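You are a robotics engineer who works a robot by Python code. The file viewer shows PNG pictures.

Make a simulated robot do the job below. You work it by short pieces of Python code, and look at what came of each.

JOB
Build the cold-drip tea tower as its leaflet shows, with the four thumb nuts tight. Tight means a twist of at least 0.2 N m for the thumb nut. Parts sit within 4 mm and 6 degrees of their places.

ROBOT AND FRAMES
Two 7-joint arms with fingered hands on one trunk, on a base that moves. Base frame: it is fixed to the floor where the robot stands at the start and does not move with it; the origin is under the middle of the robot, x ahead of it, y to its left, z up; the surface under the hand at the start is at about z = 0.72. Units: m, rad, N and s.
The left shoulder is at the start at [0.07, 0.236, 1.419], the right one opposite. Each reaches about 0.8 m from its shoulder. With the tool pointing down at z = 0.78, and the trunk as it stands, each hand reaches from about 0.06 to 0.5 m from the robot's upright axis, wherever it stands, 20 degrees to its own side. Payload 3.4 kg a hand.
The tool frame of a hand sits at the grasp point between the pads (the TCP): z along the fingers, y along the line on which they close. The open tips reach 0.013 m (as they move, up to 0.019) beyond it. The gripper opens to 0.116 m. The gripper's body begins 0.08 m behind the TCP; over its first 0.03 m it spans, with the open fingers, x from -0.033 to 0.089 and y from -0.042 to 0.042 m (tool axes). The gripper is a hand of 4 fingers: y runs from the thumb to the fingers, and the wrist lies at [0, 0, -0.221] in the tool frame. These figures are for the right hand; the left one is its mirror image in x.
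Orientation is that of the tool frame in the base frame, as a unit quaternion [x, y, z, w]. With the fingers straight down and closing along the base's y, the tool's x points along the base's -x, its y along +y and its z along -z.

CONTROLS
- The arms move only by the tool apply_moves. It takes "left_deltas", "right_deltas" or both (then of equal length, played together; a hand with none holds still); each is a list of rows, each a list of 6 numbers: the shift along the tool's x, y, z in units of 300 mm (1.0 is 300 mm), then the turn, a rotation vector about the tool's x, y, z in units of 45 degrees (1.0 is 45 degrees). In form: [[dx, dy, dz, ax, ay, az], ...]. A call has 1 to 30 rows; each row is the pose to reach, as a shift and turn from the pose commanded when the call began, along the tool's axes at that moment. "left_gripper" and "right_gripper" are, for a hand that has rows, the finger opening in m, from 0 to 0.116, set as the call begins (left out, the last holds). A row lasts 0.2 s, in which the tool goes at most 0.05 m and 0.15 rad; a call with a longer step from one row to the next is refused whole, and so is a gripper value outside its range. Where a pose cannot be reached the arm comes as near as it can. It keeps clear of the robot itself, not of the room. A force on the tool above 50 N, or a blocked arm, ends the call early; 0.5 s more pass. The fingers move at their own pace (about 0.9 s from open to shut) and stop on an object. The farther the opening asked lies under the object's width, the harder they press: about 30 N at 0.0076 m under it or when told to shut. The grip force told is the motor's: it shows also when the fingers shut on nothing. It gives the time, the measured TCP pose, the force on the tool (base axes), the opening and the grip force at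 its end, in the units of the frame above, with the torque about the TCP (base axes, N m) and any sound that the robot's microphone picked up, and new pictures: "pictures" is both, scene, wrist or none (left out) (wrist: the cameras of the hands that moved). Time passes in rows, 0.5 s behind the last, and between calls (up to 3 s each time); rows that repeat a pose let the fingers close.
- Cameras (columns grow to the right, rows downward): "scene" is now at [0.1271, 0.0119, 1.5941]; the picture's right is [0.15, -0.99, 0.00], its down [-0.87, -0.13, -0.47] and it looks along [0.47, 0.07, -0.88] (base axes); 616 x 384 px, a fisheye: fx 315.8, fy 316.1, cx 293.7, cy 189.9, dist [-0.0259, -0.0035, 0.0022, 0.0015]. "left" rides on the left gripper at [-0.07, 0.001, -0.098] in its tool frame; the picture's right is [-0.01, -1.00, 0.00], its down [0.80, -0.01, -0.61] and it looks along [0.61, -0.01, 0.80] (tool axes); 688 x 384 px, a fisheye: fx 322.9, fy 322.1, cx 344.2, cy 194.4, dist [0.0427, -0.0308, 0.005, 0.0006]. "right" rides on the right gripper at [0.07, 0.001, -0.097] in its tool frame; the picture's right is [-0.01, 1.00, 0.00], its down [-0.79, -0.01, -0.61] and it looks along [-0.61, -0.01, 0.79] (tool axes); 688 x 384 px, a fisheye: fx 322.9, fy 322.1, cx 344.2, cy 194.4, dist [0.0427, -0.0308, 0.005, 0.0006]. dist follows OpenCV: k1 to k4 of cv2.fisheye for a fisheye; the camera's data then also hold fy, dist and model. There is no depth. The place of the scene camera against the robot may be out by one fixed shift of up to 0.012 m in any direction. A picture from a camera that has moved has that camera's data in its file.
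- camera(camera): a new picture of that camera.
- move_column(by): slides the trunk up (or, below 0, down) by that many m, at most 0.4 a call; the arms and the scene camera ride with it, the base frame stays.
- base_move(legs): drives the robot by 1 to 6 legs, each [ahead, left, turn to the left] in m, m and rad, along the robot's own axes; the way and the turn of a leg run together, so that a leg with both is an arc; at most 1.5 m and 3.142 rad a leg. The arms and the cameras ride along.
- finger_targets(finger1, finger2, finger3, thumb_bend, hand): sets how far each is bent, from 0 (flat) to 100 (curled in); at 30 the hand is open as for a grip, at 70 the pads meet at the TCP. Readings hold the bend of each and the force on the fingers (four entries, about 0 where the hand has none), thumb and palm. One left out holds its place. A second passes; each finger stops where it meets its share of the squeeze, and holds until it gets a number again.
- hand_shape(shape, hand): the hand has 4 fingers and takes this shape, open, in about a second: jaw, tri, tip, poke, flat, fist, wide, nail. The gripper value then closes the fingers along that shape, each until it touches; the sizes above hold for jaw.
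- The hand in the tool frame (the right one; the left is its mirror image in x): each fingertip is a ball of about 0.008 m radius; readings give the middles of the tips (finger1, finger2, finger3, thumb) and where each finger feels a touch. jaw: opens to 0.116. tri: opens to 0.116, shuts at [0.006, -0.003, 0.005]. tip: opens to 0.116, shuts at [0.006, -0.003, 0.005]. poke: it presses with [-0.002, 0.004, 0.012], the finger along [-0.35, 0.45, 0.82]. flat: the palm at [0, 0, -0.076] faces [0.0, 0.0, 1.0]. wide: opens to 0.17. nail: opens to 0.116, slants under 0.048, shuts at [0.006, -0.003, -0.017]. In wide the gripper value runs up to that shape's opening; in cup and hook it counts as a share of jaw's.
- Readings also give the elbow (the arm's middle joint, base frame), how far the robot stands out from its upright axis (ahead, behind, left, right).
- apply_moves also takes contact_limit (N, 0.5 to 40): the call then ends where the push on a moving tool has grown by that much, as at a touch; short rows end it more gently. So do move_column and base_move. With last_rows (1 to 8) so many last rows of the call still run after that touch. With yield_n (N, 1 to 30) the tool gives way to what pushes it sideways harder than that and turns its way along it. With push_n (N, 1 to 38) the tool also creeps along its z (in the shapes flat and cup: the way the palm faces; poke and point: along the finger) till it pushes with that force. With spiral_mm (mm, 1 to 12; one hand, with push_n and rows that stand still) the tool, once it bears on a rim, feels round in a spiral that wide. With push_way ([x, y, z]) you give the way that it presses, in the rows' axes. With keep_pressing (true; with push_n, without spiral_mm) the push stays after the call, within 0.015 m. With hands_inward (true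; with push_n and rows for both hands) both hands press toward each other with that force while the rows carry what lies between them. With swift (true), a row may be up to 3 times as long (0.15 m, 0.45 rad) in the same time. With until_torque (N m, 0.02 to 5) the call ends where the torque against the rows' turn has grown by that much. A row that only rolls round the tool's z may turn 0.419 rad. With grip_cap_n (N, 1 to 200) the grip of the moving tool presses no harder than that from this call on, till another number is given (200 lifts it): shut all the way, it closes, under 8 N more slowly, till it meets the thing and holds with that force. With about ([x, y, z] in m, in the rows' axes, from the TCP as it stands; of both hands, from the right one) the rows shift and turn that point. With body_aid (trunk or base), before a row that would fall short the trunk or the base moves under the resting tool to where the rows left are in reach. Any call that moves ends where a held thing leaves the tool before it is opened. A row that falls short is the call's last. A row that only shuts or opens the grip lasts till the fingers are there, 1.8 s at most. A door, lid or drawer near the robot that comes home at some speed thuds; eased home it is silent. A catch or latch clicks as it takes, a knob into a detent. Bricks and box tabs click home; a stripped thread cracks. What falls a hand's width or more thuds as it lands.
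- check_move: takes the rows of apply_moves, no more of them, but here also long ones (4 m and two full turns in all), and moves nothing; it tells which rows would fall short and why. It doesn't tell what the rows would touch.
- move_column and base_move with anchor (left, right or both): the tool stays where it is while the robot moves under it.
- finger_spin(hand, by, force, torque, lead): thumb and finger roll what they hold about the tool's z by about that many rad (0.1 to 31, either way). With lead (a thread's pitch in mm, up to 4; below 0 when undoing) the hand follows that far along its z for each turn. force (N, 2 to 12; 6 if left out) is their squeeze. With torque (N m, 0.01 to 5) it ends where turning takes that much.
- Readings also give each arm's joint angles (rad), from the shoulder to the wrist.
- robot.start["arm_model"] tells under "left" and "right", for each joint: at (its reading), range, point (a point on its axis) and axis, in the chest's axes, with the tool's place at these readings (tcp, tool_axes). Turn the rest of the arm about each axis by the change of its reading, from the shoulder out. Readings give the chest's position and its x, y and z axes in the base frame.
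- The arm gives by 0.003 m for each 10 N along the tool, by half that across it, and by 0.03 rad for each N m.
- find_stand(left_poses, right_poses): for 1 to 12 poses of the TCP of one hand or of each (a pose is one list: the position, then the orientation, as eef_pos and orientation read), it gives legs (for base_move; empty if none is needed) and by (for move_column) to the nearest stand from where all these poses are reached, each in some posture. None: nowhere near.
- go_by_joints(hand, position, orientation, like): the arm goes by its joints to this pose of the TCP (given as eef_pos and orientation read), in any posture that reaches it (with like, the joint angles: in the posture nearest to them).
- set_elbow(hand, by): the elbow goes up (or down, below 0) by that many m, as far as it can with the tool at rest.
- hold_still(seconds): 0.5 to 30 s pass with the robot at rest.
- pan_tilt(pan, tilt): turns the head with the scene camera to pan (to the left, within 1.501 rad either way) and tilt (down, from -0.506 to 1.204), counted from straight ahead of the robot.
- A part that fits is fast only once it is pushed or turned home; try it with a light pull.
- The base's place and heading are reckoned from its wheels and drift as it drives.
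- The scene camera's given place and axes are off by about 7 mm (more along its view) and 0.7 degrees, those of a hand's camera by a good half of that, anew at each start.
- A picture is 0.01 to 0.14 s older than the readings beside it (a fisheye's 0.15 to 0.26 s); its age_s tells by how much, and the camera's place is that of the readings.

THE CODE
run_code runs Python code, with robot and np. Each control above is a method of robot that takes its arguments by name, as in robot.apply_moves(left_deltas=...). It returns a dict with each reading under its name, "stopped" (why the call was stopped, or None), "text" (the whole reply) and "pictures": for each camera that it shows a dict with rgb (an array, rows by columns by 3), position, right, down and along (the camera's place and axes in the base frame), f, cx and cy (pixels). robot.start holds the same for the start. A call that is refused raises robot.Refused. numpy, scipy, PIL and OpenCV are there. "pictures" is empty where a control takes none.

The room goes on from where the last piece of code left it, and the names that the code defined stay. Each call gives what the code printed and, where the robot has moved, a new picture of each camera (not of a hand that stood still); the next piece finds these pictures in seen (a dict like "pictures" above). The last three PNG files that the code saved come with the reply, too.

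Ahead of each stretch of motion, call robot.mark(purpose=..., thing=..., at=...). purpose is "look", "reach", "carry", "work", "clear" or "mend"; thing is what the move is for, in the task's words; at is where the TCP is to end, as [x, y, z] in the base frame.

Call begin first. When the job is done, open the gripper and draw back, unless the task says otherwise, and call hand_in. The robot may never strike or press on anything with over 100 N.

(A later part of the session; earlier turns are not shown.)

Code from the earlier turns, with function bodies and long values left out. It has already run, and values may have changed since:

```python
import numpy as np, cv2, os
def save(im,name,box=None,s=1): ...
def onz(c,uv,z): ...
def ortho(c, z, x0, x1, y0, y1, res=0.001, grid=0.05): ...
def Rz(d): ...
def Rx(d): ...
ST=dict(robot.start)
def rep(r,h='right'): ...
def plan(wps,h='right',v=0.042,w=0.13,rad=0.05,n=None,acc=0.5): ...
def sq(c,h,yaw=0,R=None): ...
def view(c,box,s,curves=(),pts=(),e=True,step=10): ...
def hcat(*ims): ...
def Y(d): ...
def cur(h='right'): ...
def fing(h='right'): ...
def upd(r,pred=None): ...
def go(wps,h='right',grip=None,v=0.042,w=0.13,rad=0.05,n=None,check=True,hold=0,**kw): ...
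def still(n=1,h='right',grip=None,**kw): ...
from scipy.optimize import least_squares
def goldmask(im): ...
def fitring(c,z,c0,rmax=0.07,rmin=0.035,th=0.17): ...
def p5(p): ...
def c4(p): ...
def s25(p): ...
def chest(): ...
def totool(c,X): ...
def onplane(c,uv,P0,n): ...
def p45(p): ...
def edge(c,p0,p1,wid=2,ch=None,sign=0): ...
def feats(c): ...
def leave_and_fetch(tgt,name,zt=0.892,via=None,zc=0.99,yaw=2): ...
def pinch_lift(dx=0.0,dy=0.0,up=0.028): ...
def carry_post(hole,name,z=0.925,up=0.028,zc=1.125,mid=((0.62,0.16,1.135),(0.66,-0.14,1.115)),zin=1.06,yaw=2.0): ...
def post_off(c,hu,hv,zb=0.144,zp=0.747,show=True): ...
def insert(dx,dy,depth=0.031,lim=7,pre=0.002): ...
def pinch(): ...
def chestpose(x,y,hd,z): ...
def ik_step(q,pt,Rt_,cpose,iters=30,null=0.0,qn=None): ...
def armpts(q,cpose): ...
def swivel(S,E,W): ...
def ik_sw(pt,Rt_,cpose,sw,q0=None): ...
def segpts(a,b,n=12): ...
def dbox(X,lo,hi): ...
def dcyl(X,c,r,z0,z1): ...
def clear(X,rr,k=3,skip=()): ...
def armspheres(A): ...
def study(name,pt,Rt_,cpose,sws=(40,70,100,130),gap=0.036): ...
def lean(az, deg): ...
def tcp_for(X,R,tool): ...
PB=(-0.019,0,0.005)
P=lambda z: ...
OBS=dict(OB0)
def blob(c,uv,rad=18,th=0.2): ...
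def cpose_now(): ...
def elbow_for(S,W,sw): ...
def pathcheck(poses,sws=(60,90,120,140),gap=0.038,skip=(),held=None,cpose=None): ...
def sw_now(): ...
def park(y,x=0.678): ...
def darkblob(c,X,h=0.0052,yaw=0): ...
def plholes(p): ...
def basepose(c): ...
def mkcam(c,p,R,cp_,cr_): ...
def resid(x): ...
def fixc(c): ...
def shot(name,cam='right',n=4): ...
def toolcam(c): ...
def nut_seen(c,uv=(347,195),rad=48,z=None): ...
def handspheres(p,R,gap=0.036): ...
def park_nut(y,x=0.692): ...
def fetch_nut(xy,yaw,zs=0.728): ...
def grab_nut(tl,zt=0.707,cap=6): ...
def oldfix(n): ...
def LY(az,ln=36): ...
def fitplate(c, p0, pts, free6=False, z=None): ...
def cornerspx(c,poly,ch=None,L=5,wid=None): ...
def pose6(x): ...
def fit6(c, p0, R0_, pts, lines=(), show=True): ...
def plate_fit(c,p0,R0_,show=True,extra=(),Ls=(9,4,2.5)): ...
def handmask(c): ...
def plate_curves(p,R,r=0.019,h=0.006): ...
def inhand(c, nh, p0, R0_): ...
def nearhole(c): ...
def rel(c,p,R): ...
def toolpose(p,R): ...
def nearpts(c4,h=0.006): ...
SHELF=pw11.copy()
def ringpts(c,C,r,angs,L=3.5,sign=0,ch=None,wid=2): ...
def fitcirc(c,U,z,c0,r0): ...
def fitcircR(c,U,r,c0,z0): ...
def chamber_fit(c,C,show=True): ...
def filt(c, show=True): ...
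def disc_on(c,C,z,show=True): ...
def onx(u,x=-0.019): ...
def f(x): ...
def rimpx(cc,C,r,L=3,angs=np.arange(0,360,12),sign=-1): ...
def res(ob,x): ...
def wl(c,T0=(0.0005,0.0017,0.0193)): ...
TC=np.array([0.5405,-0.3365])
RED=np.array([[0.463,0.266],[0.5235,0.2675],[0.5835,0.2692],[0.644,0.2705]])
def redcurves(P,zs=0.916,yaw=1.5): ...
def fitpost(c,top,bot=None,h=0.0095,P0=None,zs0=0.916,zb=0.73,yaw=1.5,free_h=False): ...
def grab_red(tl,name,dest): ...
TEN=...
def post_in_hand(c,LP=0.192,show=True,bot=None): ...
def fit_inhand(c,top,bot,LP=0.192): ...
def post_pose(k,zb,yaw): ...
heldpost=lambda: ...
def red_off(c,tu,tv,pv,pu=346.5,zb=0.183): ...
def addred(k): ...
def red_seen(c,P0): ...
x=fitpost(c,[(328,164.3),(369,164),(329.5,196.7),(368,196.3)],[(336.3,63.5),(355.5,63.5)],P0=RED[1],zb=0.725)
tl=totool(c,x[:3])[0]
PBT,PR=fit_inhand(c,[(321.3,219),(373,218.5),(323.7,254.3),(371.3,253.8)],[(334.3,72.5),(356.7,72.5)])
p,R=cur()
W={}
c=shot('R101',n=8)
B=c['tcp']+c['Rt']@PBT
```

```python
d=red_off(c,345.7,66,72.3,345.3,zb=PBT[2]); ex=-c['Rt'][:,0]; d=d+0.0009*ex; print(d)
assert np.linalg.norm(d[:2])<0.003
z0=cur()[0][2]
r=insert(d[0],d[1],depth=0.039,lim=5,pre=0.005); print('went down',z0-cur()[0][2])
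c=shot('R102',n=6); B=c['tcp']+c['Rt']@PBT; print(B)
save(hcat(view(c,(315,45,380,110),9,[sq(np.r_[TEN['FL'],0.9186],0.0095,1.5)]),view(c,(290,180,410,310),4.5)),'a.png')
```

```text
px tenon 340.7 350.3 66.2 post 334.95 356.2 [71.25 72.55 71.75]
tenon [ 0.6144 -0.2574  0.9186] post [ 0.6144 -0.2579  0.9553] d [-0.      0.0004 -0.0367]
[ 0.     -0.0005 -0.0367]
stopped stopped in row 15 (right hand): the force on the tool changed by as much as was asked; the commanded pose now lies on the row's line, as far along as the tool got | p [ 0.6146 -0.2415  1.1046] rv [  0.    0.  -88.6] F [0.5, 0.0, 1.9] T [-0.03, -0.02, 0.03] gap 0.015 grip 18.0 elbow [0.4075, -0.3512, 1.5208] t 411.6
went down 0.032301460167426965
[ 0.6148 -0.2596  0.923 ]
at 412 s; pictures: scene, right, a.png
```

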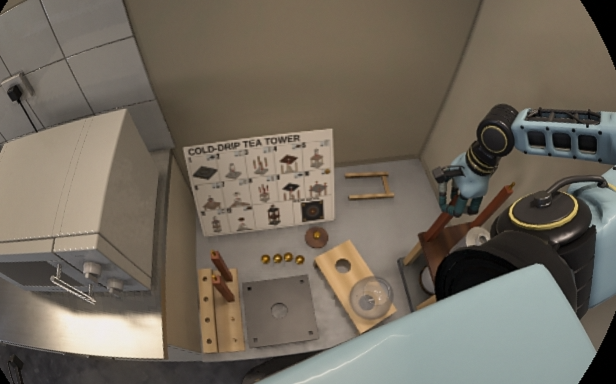

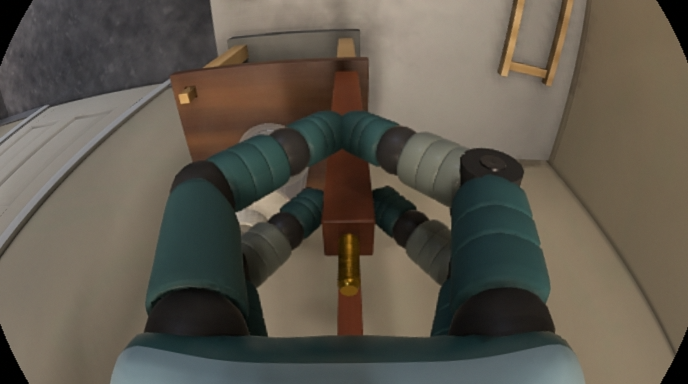

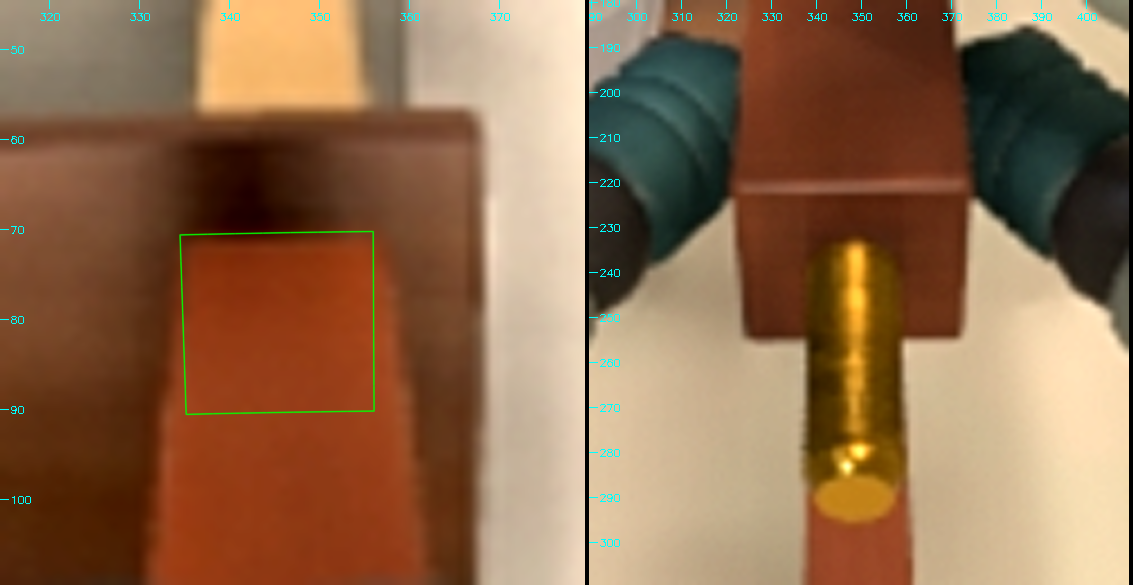

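```python
p,R=cur()
robot.mark(purpose='clear',thing='red post 2',at=[float(p[0]),float(p[1])+0.06,1.11])
still(1,grip=0.036); addred('FL')
c=shot('R103',n=4); save(view(c,(290,50,410,310),3),'a.png')
print({k:v for k,v in ST.items() if 'base' in k})
cp,cR=chest(); hd=np.degrees(np.arctan2(cR[1,0],cR[0,0])); print(cp,hd)
U_=(0.165,0.185,6.0)
for zt in (1.385,):
    cpo=chestpose(*U_,zt)
    study('red4',tcp_for(np.r_[RED[3],0.902],Y(1.5),PB),Y(1.5),cpo,sws=(60,100))
    for k,yw in (('NR',-88.5),('NR',1.5),('NL',-88.5),('NL',1.5),('NL',-178.5)):
        study(k+str(yw),tcp_for(np.r_[TEN[k],1.145],Y(yw),PB),Y(yw),cpo,sws=(70,120))
```

```text
stopped None | p [ 0.6144 -0.2413  1.1045] rv [  0.    0.1 -88.6] F [0.4, -1.5, -0.4] T [0.01, -0.05, -0.03] gap 0.0355 grip 0.0 elbow [0.4066, -0.3505, 1.5186] t 412.7
{}
[0.2299 0.0989 1.4255] 22.109945973650273
red4 hand: red 0.004 dark 0.148 leaflet 0.217
   sw 60 err 0.000 d 0.544 [ 0.9  -0.06 -1.39  0.91  0.91 -1.32 -0.5 ] elbow [0.47 0.02 1.22] red 0.145 redFL 0.267
   sw 100 err 0.000 d 0.544 [ 1.21 -0.1  -1.99  0.91  1.5  -1.06 -0.39] elbow [0.5  0.04 1.28] red 0.145 redFL 0.287
NR-88.5 hand: wall 0.028 redFR 0.100 chamber 0.104
   sw 70 err 0.000 d 0.408 [ 2.15  2.14 -1.89  1.78  1.31 -1.8  -0.26] elbow [ 0.19 -0.3   1.31] wall 0.048 redFR 0.235
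   sw 120 err 0.000 d 0.408 [ 0.79  2.15 -1.23  1.78  1.92 -1.17 -0.29] elbow [ 0.2  -0.29  1.48] wall 0.048 redFR 0.235
NR1.5 hand: wall 0.012 chamber 0.118 redFR 0.136
   sw 70 err 0.000 d 0.416 [ 2.11  2.17 -1.84  1.74  1.3  -1.8  -1.91] elbow [ 0.18 -0.29  1.31] wall 0.029 redFR 0.245
   sw 120 err 0.000 d 0.416 [ 0.84  2.18 -1.3   1.74  1.92 -1.17 -1.94] elbow [ 0.19 -0.29  1.48] wall 0.029 redFR 0.245
NL-88.5 hand: redFL 0.100 chamber 0.119 redFR 0.171
   sw 70 err 0.000 d 0.287 [ 2.17  2.22 -2.    2.31  1.35 -1.85  0.22] elbow [ 0.17 -0.29  1.29] wall 0.149 redFL 0.235
   sw 120 err 0.000 d 0.287 [ 0.74  2.24 -1.09  2.31  1.8  -1.09  0.22] elbow [ 0.19 -0.28  1.5 ] wall 0.154 redFL 0.235
NL1.5 hand: chamber 0.118 redFL 0.135 wall 0.162
   sw 70 err 0.000 d 0.289 [ 2.11  2.29 -1.93  2.3   1.35 -1.85 -1.45] elbow [ 0.15 -0.28  1.29] wall 0.158 redFL 0.245
   sw 120 err 0.000 d 0.289 [ 0.81  2.3  -1.19  2.3   1.8  -1.1  -1.45] elbow [ 0.17 -0.27  1.5 ] wall 0.162 redFL 0.245
NL-178.5 hand: redFL 0.099 chamber 0.105 redFR 0.144
   sw 70 err 0.000 d 0.314 [ 2.22  2.15 -2.04  2.2   1.34 -1.84  1.75] elbow [ 0.19 -0.29  1.3 ] wall 0.142 redFL 0.225
   sw 120 err 0.000 d 0.314 [ 0.68  2.19 -1.04  2.2   1.83 -1.11  1.74] elbow [ 0.21 -0.29  1.5 ] wall 0.148 redFL 0.225
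at 413 s; pictures: scene, right, a.png
```

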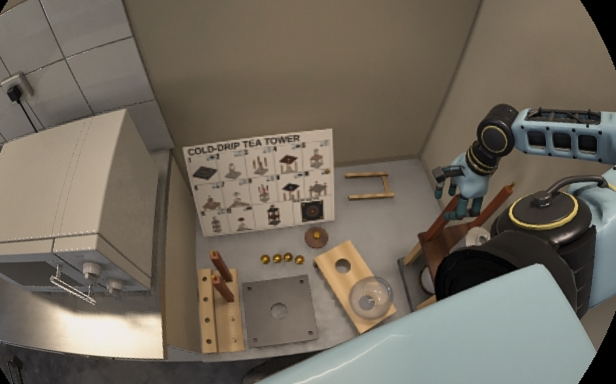

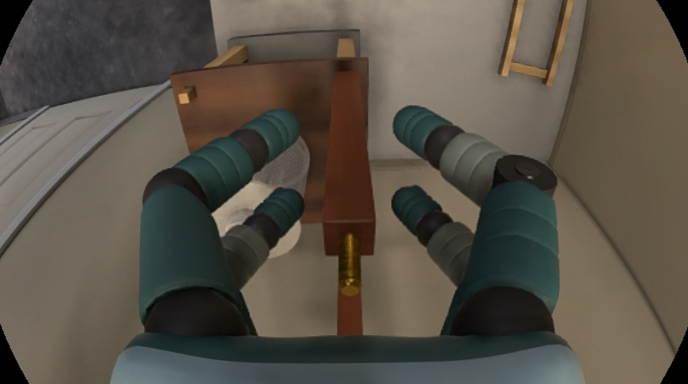

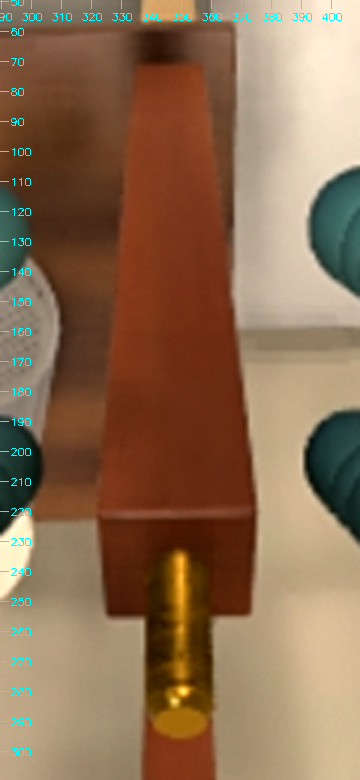

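```python
B0=np.array([cp[0]-0.003*np.cos(np.radians(hd)),cp[1]-0.003*np.sin(np.radians(hd))]); B0=cp[:2].copy(); B1=np.array([0.168,0.185]); th=np.radians(6.0-hd)
tg=tcp_for(np.r_[RED[2],0.985],Y(1.5),PB)
pre=np.r_[B0+Rz(hd-6)[:2,:2]@(tg[:2]-B1),tg[2]]; Rpre=Y(1.5+hd-6)
p,R=cur()
wps=[((p[0]+0.004,p[1]+0.055,1.10),R),((0.68,-0.05,1.06),Y(-55)),((0.64,0.16,1.01),Y(-10)),(pre,Rpre)]
ps=plan(wps,rad=[0.025,0.12,0.12]); pathcheck(ps,sws=(60,140),gap=0.036)
robot.mark(purpose='reach',thing='red post 3',at=[float(tg[0]),float(tg[1]),0.908])
r=go(wps,rad=[0.025,0.12,0.12]); cA=shot('R104',n=4); sA=shot('S104','scene',n=4)
dl=Rz(-hd)[:2,:2]@(B1-B0); V=np.array([[np.sin(th),-(1-np.cos(th))],[1-np.cos(th),np.sin(th)]])/th; al=np.linalg.solve(V,dl); print(al,th)
r=upd(robot.base_move(legs=[[float(al[0]),float(al[1]),float(th)]])); rep(r); sw_now()
cp,cR=chest(); hd=np.degrees(np.arctan2(cR[1,0],cR[0,0])); print(cp,hd)
c=shot('R105',n=6)
save(view(c,(0,0,688,384),2,redcurves(RED[2],0.9167)+redcurves(RED[3],0.9167)+plate_curves(np.array([0.531,0.136,0.742]),Rz(1.6),0.022)[:2],step=50),'a.png')
```

```text
hand: redFL 0.006 red 0.033 chamber 0.088 redFR 0.132
 arm 60 redFL 0.078 wall 0.111 redFR 0.154
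 arm 140 wall 0.108 redFL 0.147 redFR 0.217
 d 0.278..0.484 18 rows every row is in reach
stopped None | p [0.5819 0.2898 0.9899] rv [ 0.   0.  17.6] F [-0.1, 0.2, 0.0] T [0.01, 0.02, 0.04] gap 0.0359 grip 0.0 elbow [0.5884, -0.0135, 1.2628] t 417.5
[-0.0393  0.0989] -0.28117159955860094
stopped None | p [0.5617 0.2673 0.9888] rv [-0.  -0.   0.9] F [-0.3, 0.0, 0.5] T [-0.01, 0.0, 0.01] gap 0.0359 grip 0.1 elbow [0.4822, -0.0283, 1.2634] t 419.3
swivel 64 d 0.480 arm red 0.228 redFL 0.239 chamber 0.311 [0.929, 0.112, -1.496, 1.391, 0.941, -1.456, -0.199]
[0.1705 0.186  1.425 ] 5.549248393455771
at 419 s; pictures: scene, right, left, a.png
```

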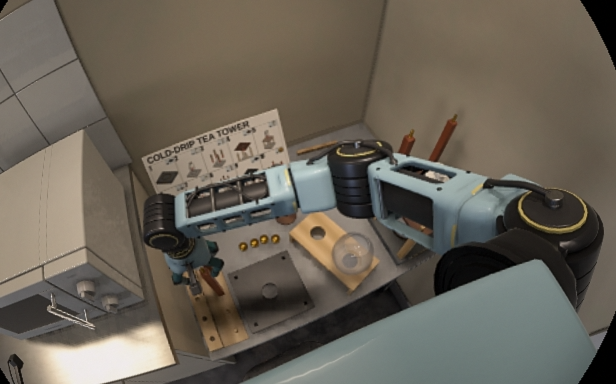

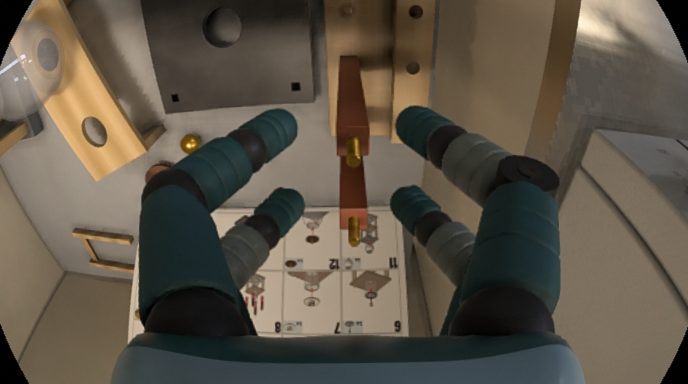

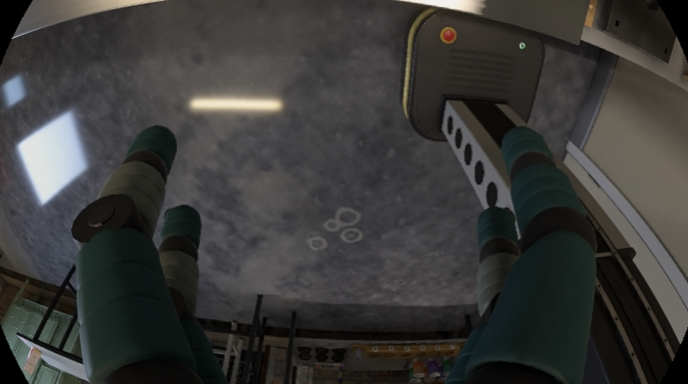

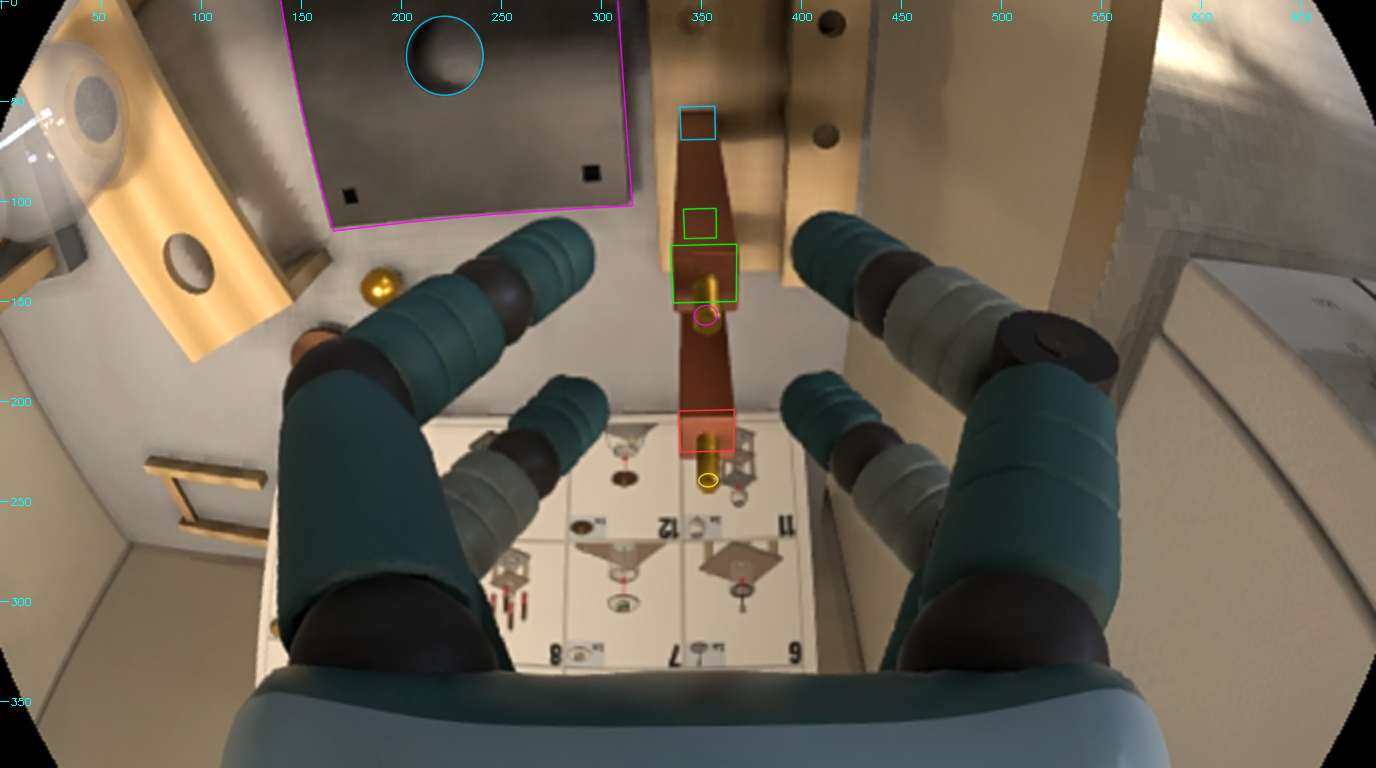

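```python
def match(c1,c2,P,half=0.02,srch=0.012,res=0.0005):
    a_=ortho(c1,P[2],P[0]-half,P[0]+half,P[1]-half,P[1]+half,res,0).astype(np.float32).mean(2)
    h2=half+srch; b_=ortho(c2,P[2],P[0]-h2,P[0]+h2,P[1]-h2,P[1]+h2,res,0).astype(np.float32).mean(2)
    m=cv2.matchTemplate(b_,a_,cv2.TM_CCOEFF_NORMED); i,j=np.unravel_index(np.argmax(m),m.shape); n=int(round(srch/res))
    return np.array([-(i-n)*res,-(j-n)*res]),float(m.max())
F=[(0.531,0.136,0.742),(0.604,0.213,0.742),(0.608,0.063,0.742),(0.627,-0.056,0.776),(0.66,0.019,0.776),(0.703,-0.092,0.776),(0.681,0.058,0.735),(0.505,-0.107,0.776),(0.86,-0.16,0.735),(0.86,-0.27,0.735),(0.677,0.246,0.727)]
A_=[];D_=[]
for P in F:
    dd,q=match(cA,c,np.array(P),0.03 if P in(F[0],F[3],F[7]) else 0.014); print(P,dd,round(q,2))
    if q>0.85: A_.append(P[:2]);D_.append(dd)
A_=np.array(A_);D_=np.array(D_); M0=np.array([0.58,0.1])
s=least_squares(lambda x:((A_-M0)@np.array([[0,x[2]],[-x[2],0]])+x[:2]-D_).ravel(),np.zeros(3),loss='soft_l1',f_scale=0.0005); print(s.x[:2],np.degrees(s.x[2]),np.std(s.fun))
DR=s.x
def drift(P): P=np.array(P,float); P[:2]=P[:2]+DR[:2]+DR[2]*np.array([-(P[1]-M0[1]),P[0]-M0[0]]); return P
print('tower',drift(TC),'red3',drift(RED[2]))
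cl=shot('L105','left'); print(ST['left_eef_pos'])
save(hcat(ortho(cA,0.742,0.42,0.95,-0.3,0.35),ortho(c,0.742,0.42,0.95,-0.3,0.35)),'a.png')
```

```text
(0.531, 0.136, 0.742) [-0.0095  0.011 ] 0.18
(0.604, 0.213, 0.742) [0.    0.001] 0.72
(0.608, 0.063, 0.742) [-0.0005  0.0015] 0.94
(0.627, -0.056, 0.776) [-0.0015  0.001 ] 0.93
(0.66, 0.019, 0.776) [-0.002  0.001] 0.96
(0.703, -0.092, 0.776) [-0.002   0.0005] 0.99
(0.681, 0.058, 0.735) [-0.0015  0.001 ] 0.78
(0.505, -0.107, 0.776) [0.012 0.012] 1.0
(0.86, -0.16, 0.735) [-0.0025 -0.001 ] 0.99
(0.86, -0.27, 0.735) [-0.0025 -0.0025] 0.99
(0.677, 0.246, 0.727) [ 0.0015 -0.011 ] 0.54
[0.0001 0.0017] -0.5526543388243085 0.0043020779054508
tower [ 0.5363 -0.3344] red3 [0.5803 0.2722]
[0.3353, 0.6226, 1.0839]
at 419 s; pictures: a.png
```

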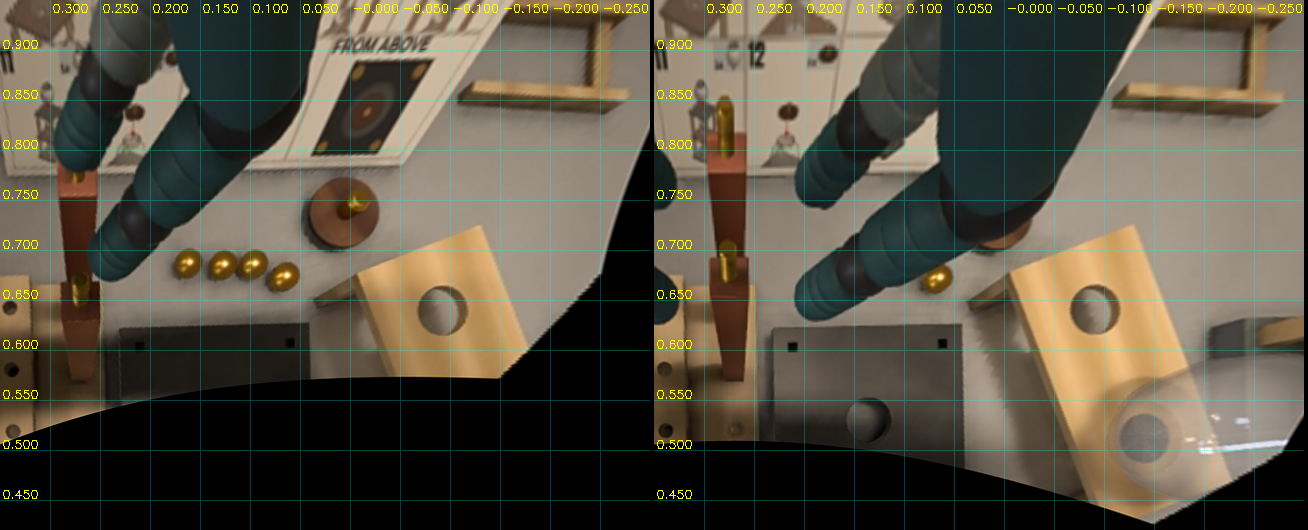

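```python
for k in TEN: TEN[k]=drift(TEN[k])
TC=drift(TC); SHELF=drift(SHELF); TYAW=1.0
addred('FR'); addred('FL')
save(view(c,(320,40,385,260),5),'a.png')
```

```text
at 419 s; pictures: a.png
```

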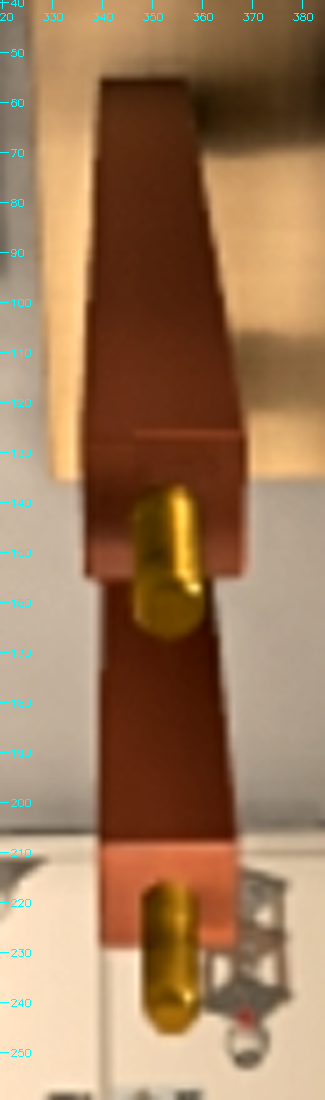

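```python
x=fitpost(c,[(336,126.3),(369,126),(336.5,155),(368.3,154.8)],[(339.7,55.5),(357,55.3)],P0=RED[2],zb=0.725,yaw=1.0)
x4=fitpost(c,[(339.5,208.3),(367,208),(339.7,228.7),(366.8,228.5)],P0=RED[3],yaw=1.0)
X=onz(c,[(352.4,140.9)],0.9172)[0]; X4=onz(c,[(353.2,218.7)],0.9172)[0]; print(X,X4)
RED[2]=X[:2]; RED[3]=X4[:2]
grab_red(totool(c,X)[0],'red post 3',tcp_for(np.r_[TEN['NR'],1.10],Y(-89),PB))
c=shot('R106',n=6)
save(view(c,(290,50,410,290),4),'a.png')
```

```text
[0.5823 0.271  0.915  0.0095] [-0.   0.5 -0.5  0.3  0.5 -0.2 -0.3 -0.5  0.4 -0.2  0.3 -0.3  0. ] tool [-0.0207  0.0034  0.0737]
[0.6412 0.2722 0.9185 0.0095] [-0.3  0.1  0.2 -0.   0.3  0.1 -0.2 -0.1  0. ] tool [-0.0796  0.0037  0.0702]
[0.5812 0.2709 0.9172] [0.6424 0.2722 0.9172]
stopped None | p [0.5628 0.2692 0.9082] rv [ 0.  -0.   0.9] F [0.0, 0.1, -0.2] T [-0.01, 0.0, 0.0] gap 0.0359 grip 0.0 elbow [0.4615, 0.0002, 1.2379] t 421.8
stopped None | p [0.563  0.2689 0.9082] rv [ 0.  -0.   0.9] F [0.2, 0.5, -0.4] T [0.01, -0.04, -0.01] gap 0.0135 grip 15.0 elbow [0.4615, 0.0002, 1.2379] t 423.1
[0.0, 14.6, 14.6, 0.0, 0.0, 0.1]
[None, [-0.0186, 0.01, 0.0035], [-0.0188, -0.0103, 0.0048], None] [[0.0184, 0.0041, 0.0005], [-0.0192, 0.0148, 0.0038], [-0.0191, -0.0149, 0.0047], [0.0178, -0.0073, 0.002]]
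stopped None | p [0.5628 0.2683 0.938 ] rv [ 0.1 -0.   0.9] F [0.5, -0.6, -1.4] T [0.01, 0.02, -0.01] gap 0.0135 grip 13.3 elbow [0.464, -0.0126, 1.2506] t 425.1
at 425 s; pictures: scene, right, a.png
```

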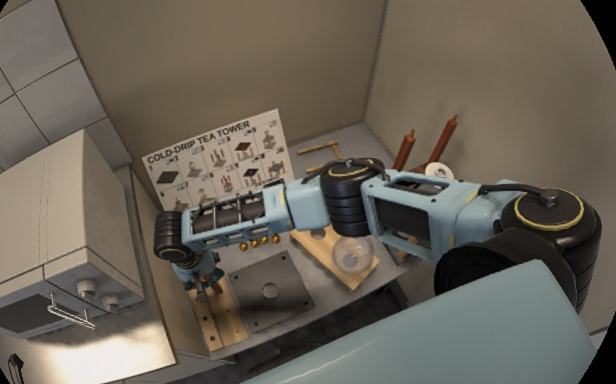

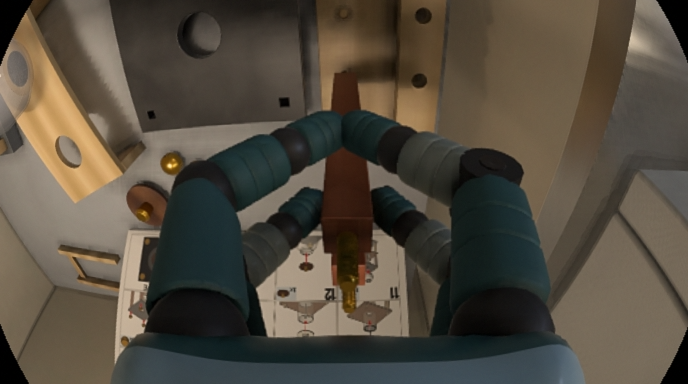

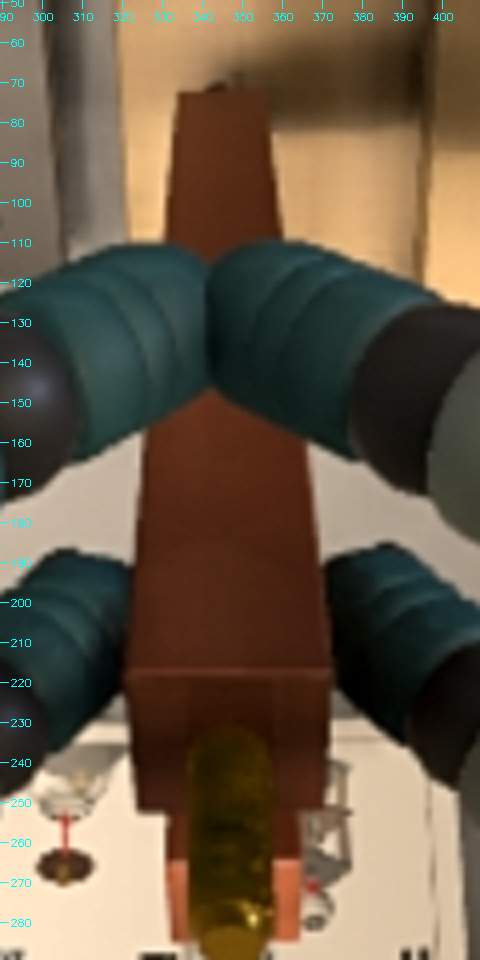

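```python
PBT,PR=fit_inhand(c,[(321,217.3),(372.3,217),(323.5,252.5),(370.5,252)],[(333.8,72.5),(356.2,72.5)])
OBS['red']=lambda X:dbox(X,[0.631,0.261,0.7],[0.654,0.284,0.943])
p,R=cur(); e=post_pose('NR',0.955,-89); print(e[0])
wps=[((p[0],0.232,0.975),Y(-3)),((0.585,0.08,1.12),Y(-35)),((0.56,-0.11,1.158),Y(-65)),((0.462,-0.245,1.158),Y(-86)),((e[0][0],e[0][1],1.155),e[1]),e]
ps=plan(wps,rad=[0.03,0.1,0.1,0.06,0.01]); pathcheck(ps,sws=(60,100,140),gap=0.014,held=heldpost())
```

```text
top [-0.0182 -0.0003 -0.009 ] bottom [-0.0185 -0.0006  0.183 ] tilt [ 0.08 -0.09] [-0.3  0.3  0.  -0.2  0.3  0.1  0.  -0.1  0.4  0.2 -0.4 -0.2]
[ 0.4637 -0.3917  1.138 ]
hand: wall 0.030 red 0.040 redFL 0.088 chamber 0.098
held: postNR 0.013 chamber 0.021 dark 0.024 shelf 0.030
 arm 60 wall 0.050 redFL 0.167 red 0.198
 arm 100 wall 0.050 red 0.198 redFR 0.225
 arm 140 wall 0.050 red 0.198 redFR 0.225
 d 0.285..0.497 21 rows every row is in reach
at 425 s; pictures: scene
```

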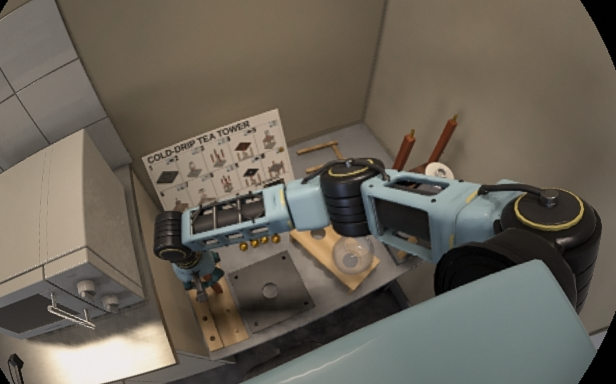

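```python
wps=[((p[0],0.232,0.975),Y(-3)),((0.585,0.08,1.12),Y(-35)),((0.565,-0.11,1.158),Y(-65)),((0.455,-0.255,1.158),Y(-86)),((0.456,-0.35,1.157),e[1]),((e[0][0],e[0][1],1.154),e[1]),e]
rad=[0.03,0.1,0.1,0.05,0.02,0.01]
ps=plan(wps,rad=rad,v=0.036); pathcheck(ps,sws=(60,140),gap=0.014,held=heldpost())
r=go(wps,rad=rad,v=0.036); sw_now()
c=shot('R107',n=8)
B=c['tcp']+c['Rt']@PBT
save(hcat(view(c,(315,45,380,110),9,[sq(B,0.0095,1),sq(np.r_[TEN['NR'],0.9186],0.006,1),sq(np.r_[TEN['NR'],0.939],0.00475,1)]),view(c,(315,45,380,110),9)),'a.png')
save(view(c,(280,0,688,260),3,[sq(np.r_[TEN['FR'],0.9186],0.0095,1),sq(SHELF,0.095,1),sq(np.r_[TEN['FR'],1.1145],0.0095,1)],step=20),'b.png')
```

```text
hand: wall 0.030 red 0.040 redFL 0.087 chamber 0.098
held: postNR 0.013 dark 0.024 chamber 0.027 shelf 0.030
 arm 60 wall 0.050 redFL 0.167 red 0.196
 arm 140 wall 0.050 red 0.196 redFR 0.225
 d 0.285..0.499 24 rows every row is in reach
stopped None | p [ 0.4642 -0.3925  1.1387] rv [  0.1  -0.1 -89. ] F [-0.9, 0.7, -0.5] T [0.02, 0.01, 0.01] gap 0.0135 grip 13.4 elbow [0.2067, -0.305, 1.5031] t 431.0
swivel 121 d 0.405 arm wall 0.048 redFR 0.228 redFL 0.258 [0.834, 2.087, -1.37, 1.794, 1.834, -1.061, -0.246]
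at 431 s; pictures: scene, right, a.png, b.png
```

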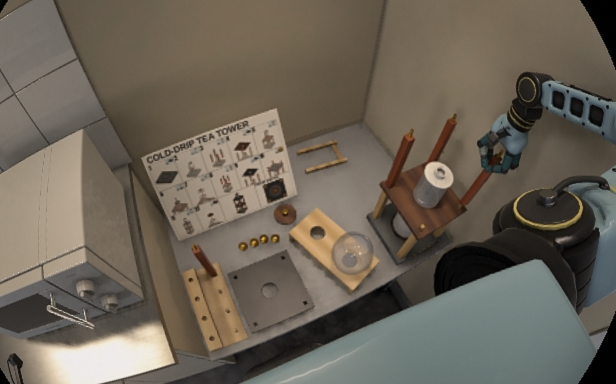

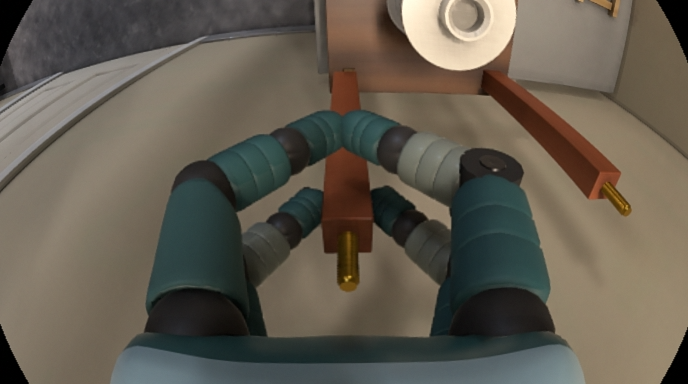

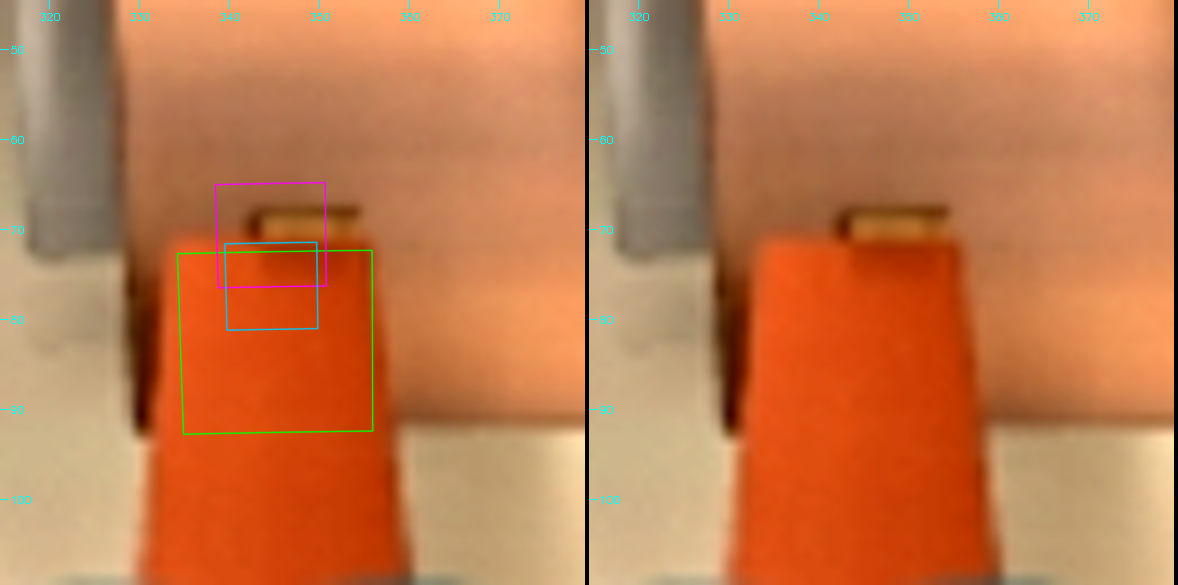

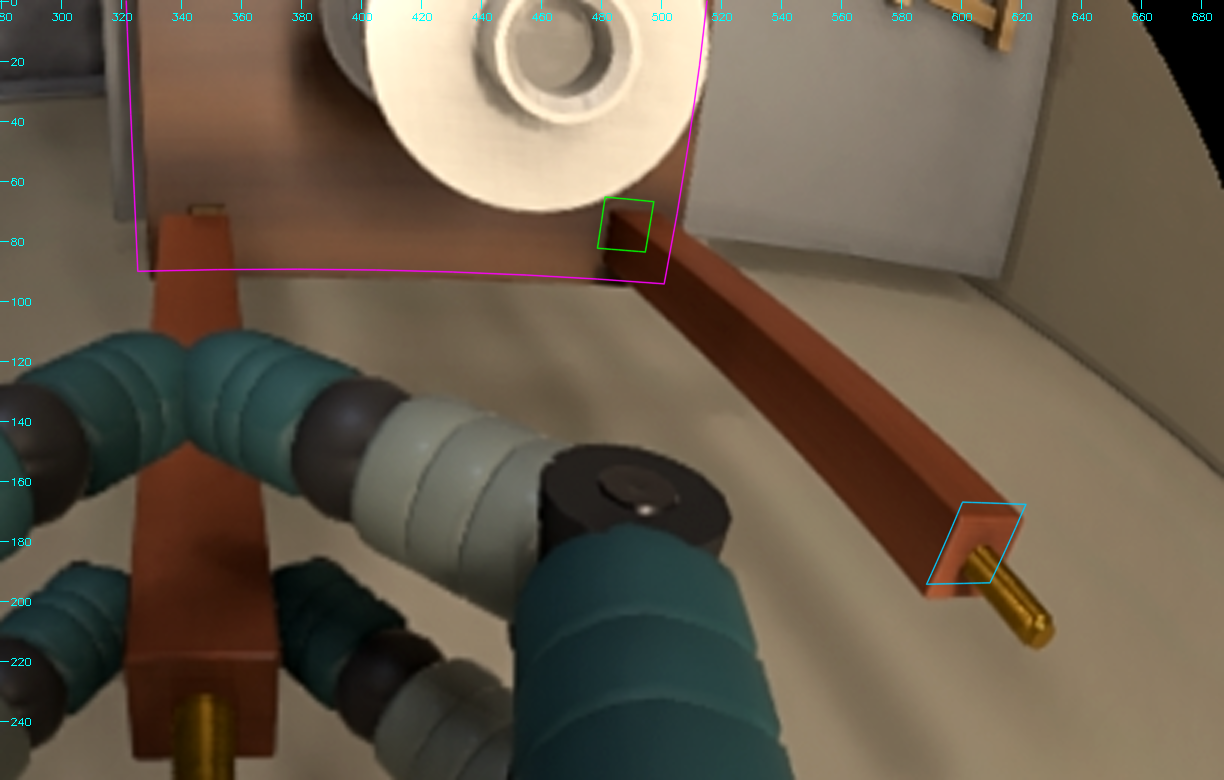

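```python
d=red_off(c,348.7,68,71.2,344.5,zb=PBT[2]); ex=-c['Rt'][:,0]; d=d+0.0008*ex; print(d)
assert np.linalg.norm(d[:2])<0.007
p,R=cur(); z0=p[2]
r=go([(p+[d[0],d[1],-0.006],R),(p+[d[0],d[1],-0.041],R)],v=0.003,rad=0.001,contact_limit=5); print('went down',z0-cur()[0][2])
c=shot('R108',n=6); B=c['tcp']+c['Rt']@PBT; print(B)
save(hcat(view(c,(315,45,380,110),9),view(c,(290,180,410,310),4.5)),'a.png')
```

```text
px tenon 343.7 351.55 68.8 post 328.8 356.05 [71.3  70.55 71.15]
tenon [ 0.4667 -0.4128  0.9186] post [ 0.4618 -0.4098  0.9557] d [ 0.0049 -0.003  -0.0371]
[ 0.0049 -0.0038 -0.0371]
stopped stopped in row 16 (right hand): the force on the tool changed by as much as was asked; the commanded pose now lies on the row's line, as far along as the tool got | p [ 0.4697 -0.3959  1.1064] rv [ -0.1  -0.  -88.9] F [0.2, 0.7, 1.9] T [0.0, 0.02, 0.0] gap 0.0136 grip 13.6 elbow [0.2231, -0.3113, 1.4904] t 434.6
went down 0.03231019159412618
[ 0.4693 -0.4146  0.9235]
at 435 s; pictures: scene, right, a.png
```

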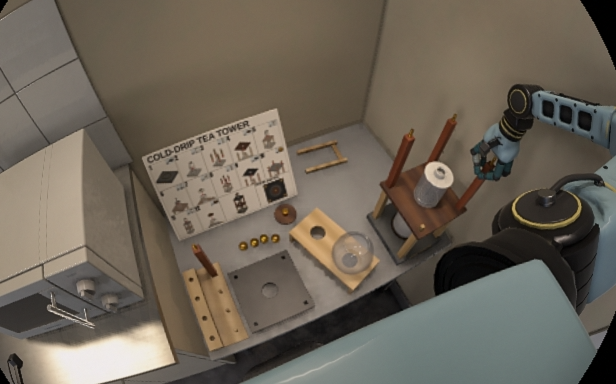

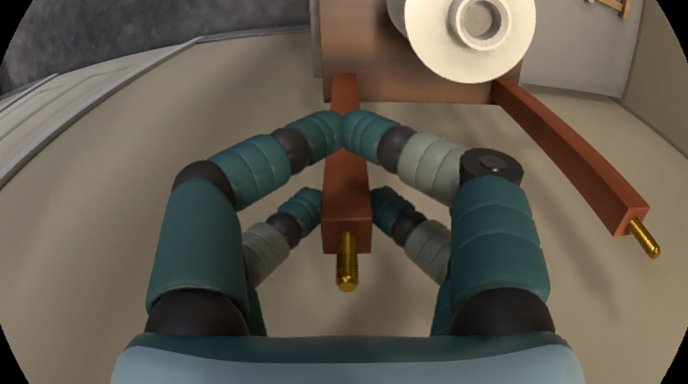

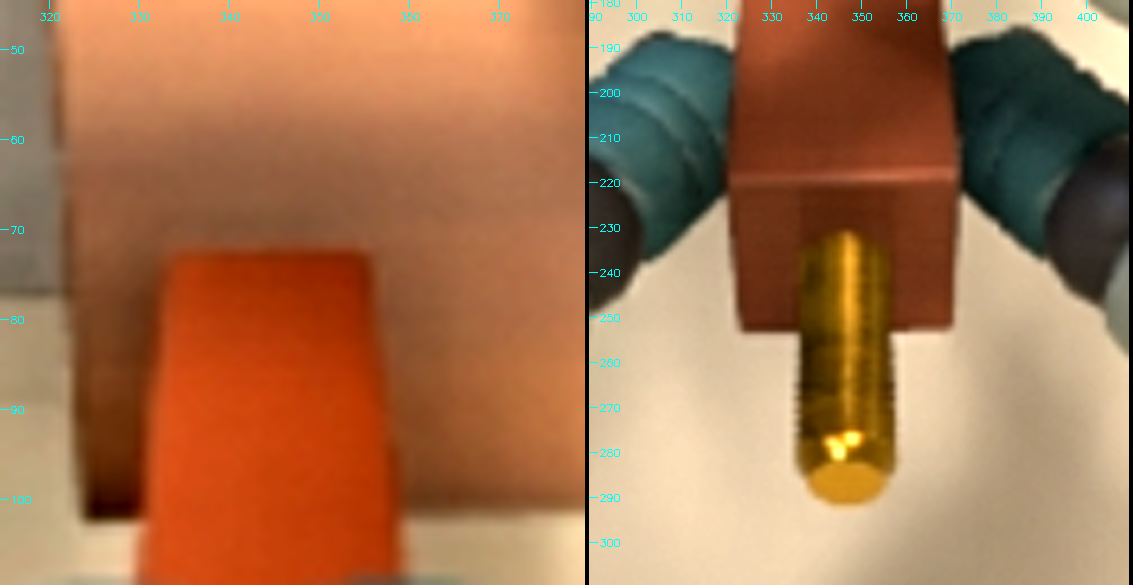

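```python
p,R=cur()
robot.mark(purpose='clear',thing='red post 3',at=[float(p[0]),float(p[1])+0.06,1.115])
still(1,grip=0.036)
c=shot('R109',n=6)
sh=np.array([0.0042,-0.0022])
for k in TEN: TEN[k]=TEN[k]+sh
TC=TC+sh; SHELF[:2]+=sh; TYAW=1.3
for k in ('FR','FL','NR'): addred(k)
save(view(c,(280,0,688,300),3,[sq(np.r_[TEN['FR'],0.9215],0.0095,1.3),sq(np.r_[SHELF[:2],0.921],0.095,1.3),sq(np.r_[TEN['FR'],1.1145],0.0095,1.3),sq(np.r_[TEN['NR'],1.1145],0.0095,1.3)],step=20),'b.png')
p,R=cur(); tg=tcp_for(np.r_[RED[3],0.945],Y(1),PB)
wps=[((p[0],-0.27,1.11),R),((0.57,-0.09,1.07),Y(-60)),((0.62,0.14,1.01),Y(-15)),((tg[0],tg[1],0.99),Y(1)),(tg,Y(1))]
ps=plan(wps,rad=[0.06,0.12,0.12,0.03]); pathcheck(ps[1:-3],sws=(60,140),gap=0.036)
robot.mark(purpose='reach',thing='red post 4',at=[float(tg[0]),float(tg[1]),0.908])
r=go(wps,rad=[0.06,0.12,0.12,0.03]); sw_now()
c=shot('R110',n=6)
save(view(c,(300,40,400,240),5,redcurves(RED[3],0.9172,1)),'a.png')
```

```text
stopped None | p [ 0.4697 -0.3958  1.1061] rv [ -0.   -0.  -88.9] F [-1.6, 0.1, 0.3] T [-0.01, -0.01, 0.01] gap 0.0366 grip 0.0 elbow [0.2231, -0.3113, 1.4904] t 435.6
hand: redNR 0.029 red 0.039 redFL 0.055 chamber 0.060
 arm 60 wall 0.095 redNR 0.157 redFL 0.170
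 arm 140 wall 0.095 redNR 0.159 redFL 0.170
 d 0.312..0.504 17 rows every row is in reach
stopped None | p [0.6235 0.2711 0.9501] rv [-0.1 -0.1  1.1] F [-0.1, 0.5, 0.0] T [0.01, 0.02, -0.02] gap 0.0368 grip 0.0 elbow [0.4761, 0.0209, 1.264] t 441.4
swivel 64 d 0.541 arm red 0.190 redFL 0.278 bulb 0.320 [0.935, -0.054, -1.466, 0.935, 0.967, -1.307, -0.457]
at 441 s; pictures: scene, right, b.png, a.png
```

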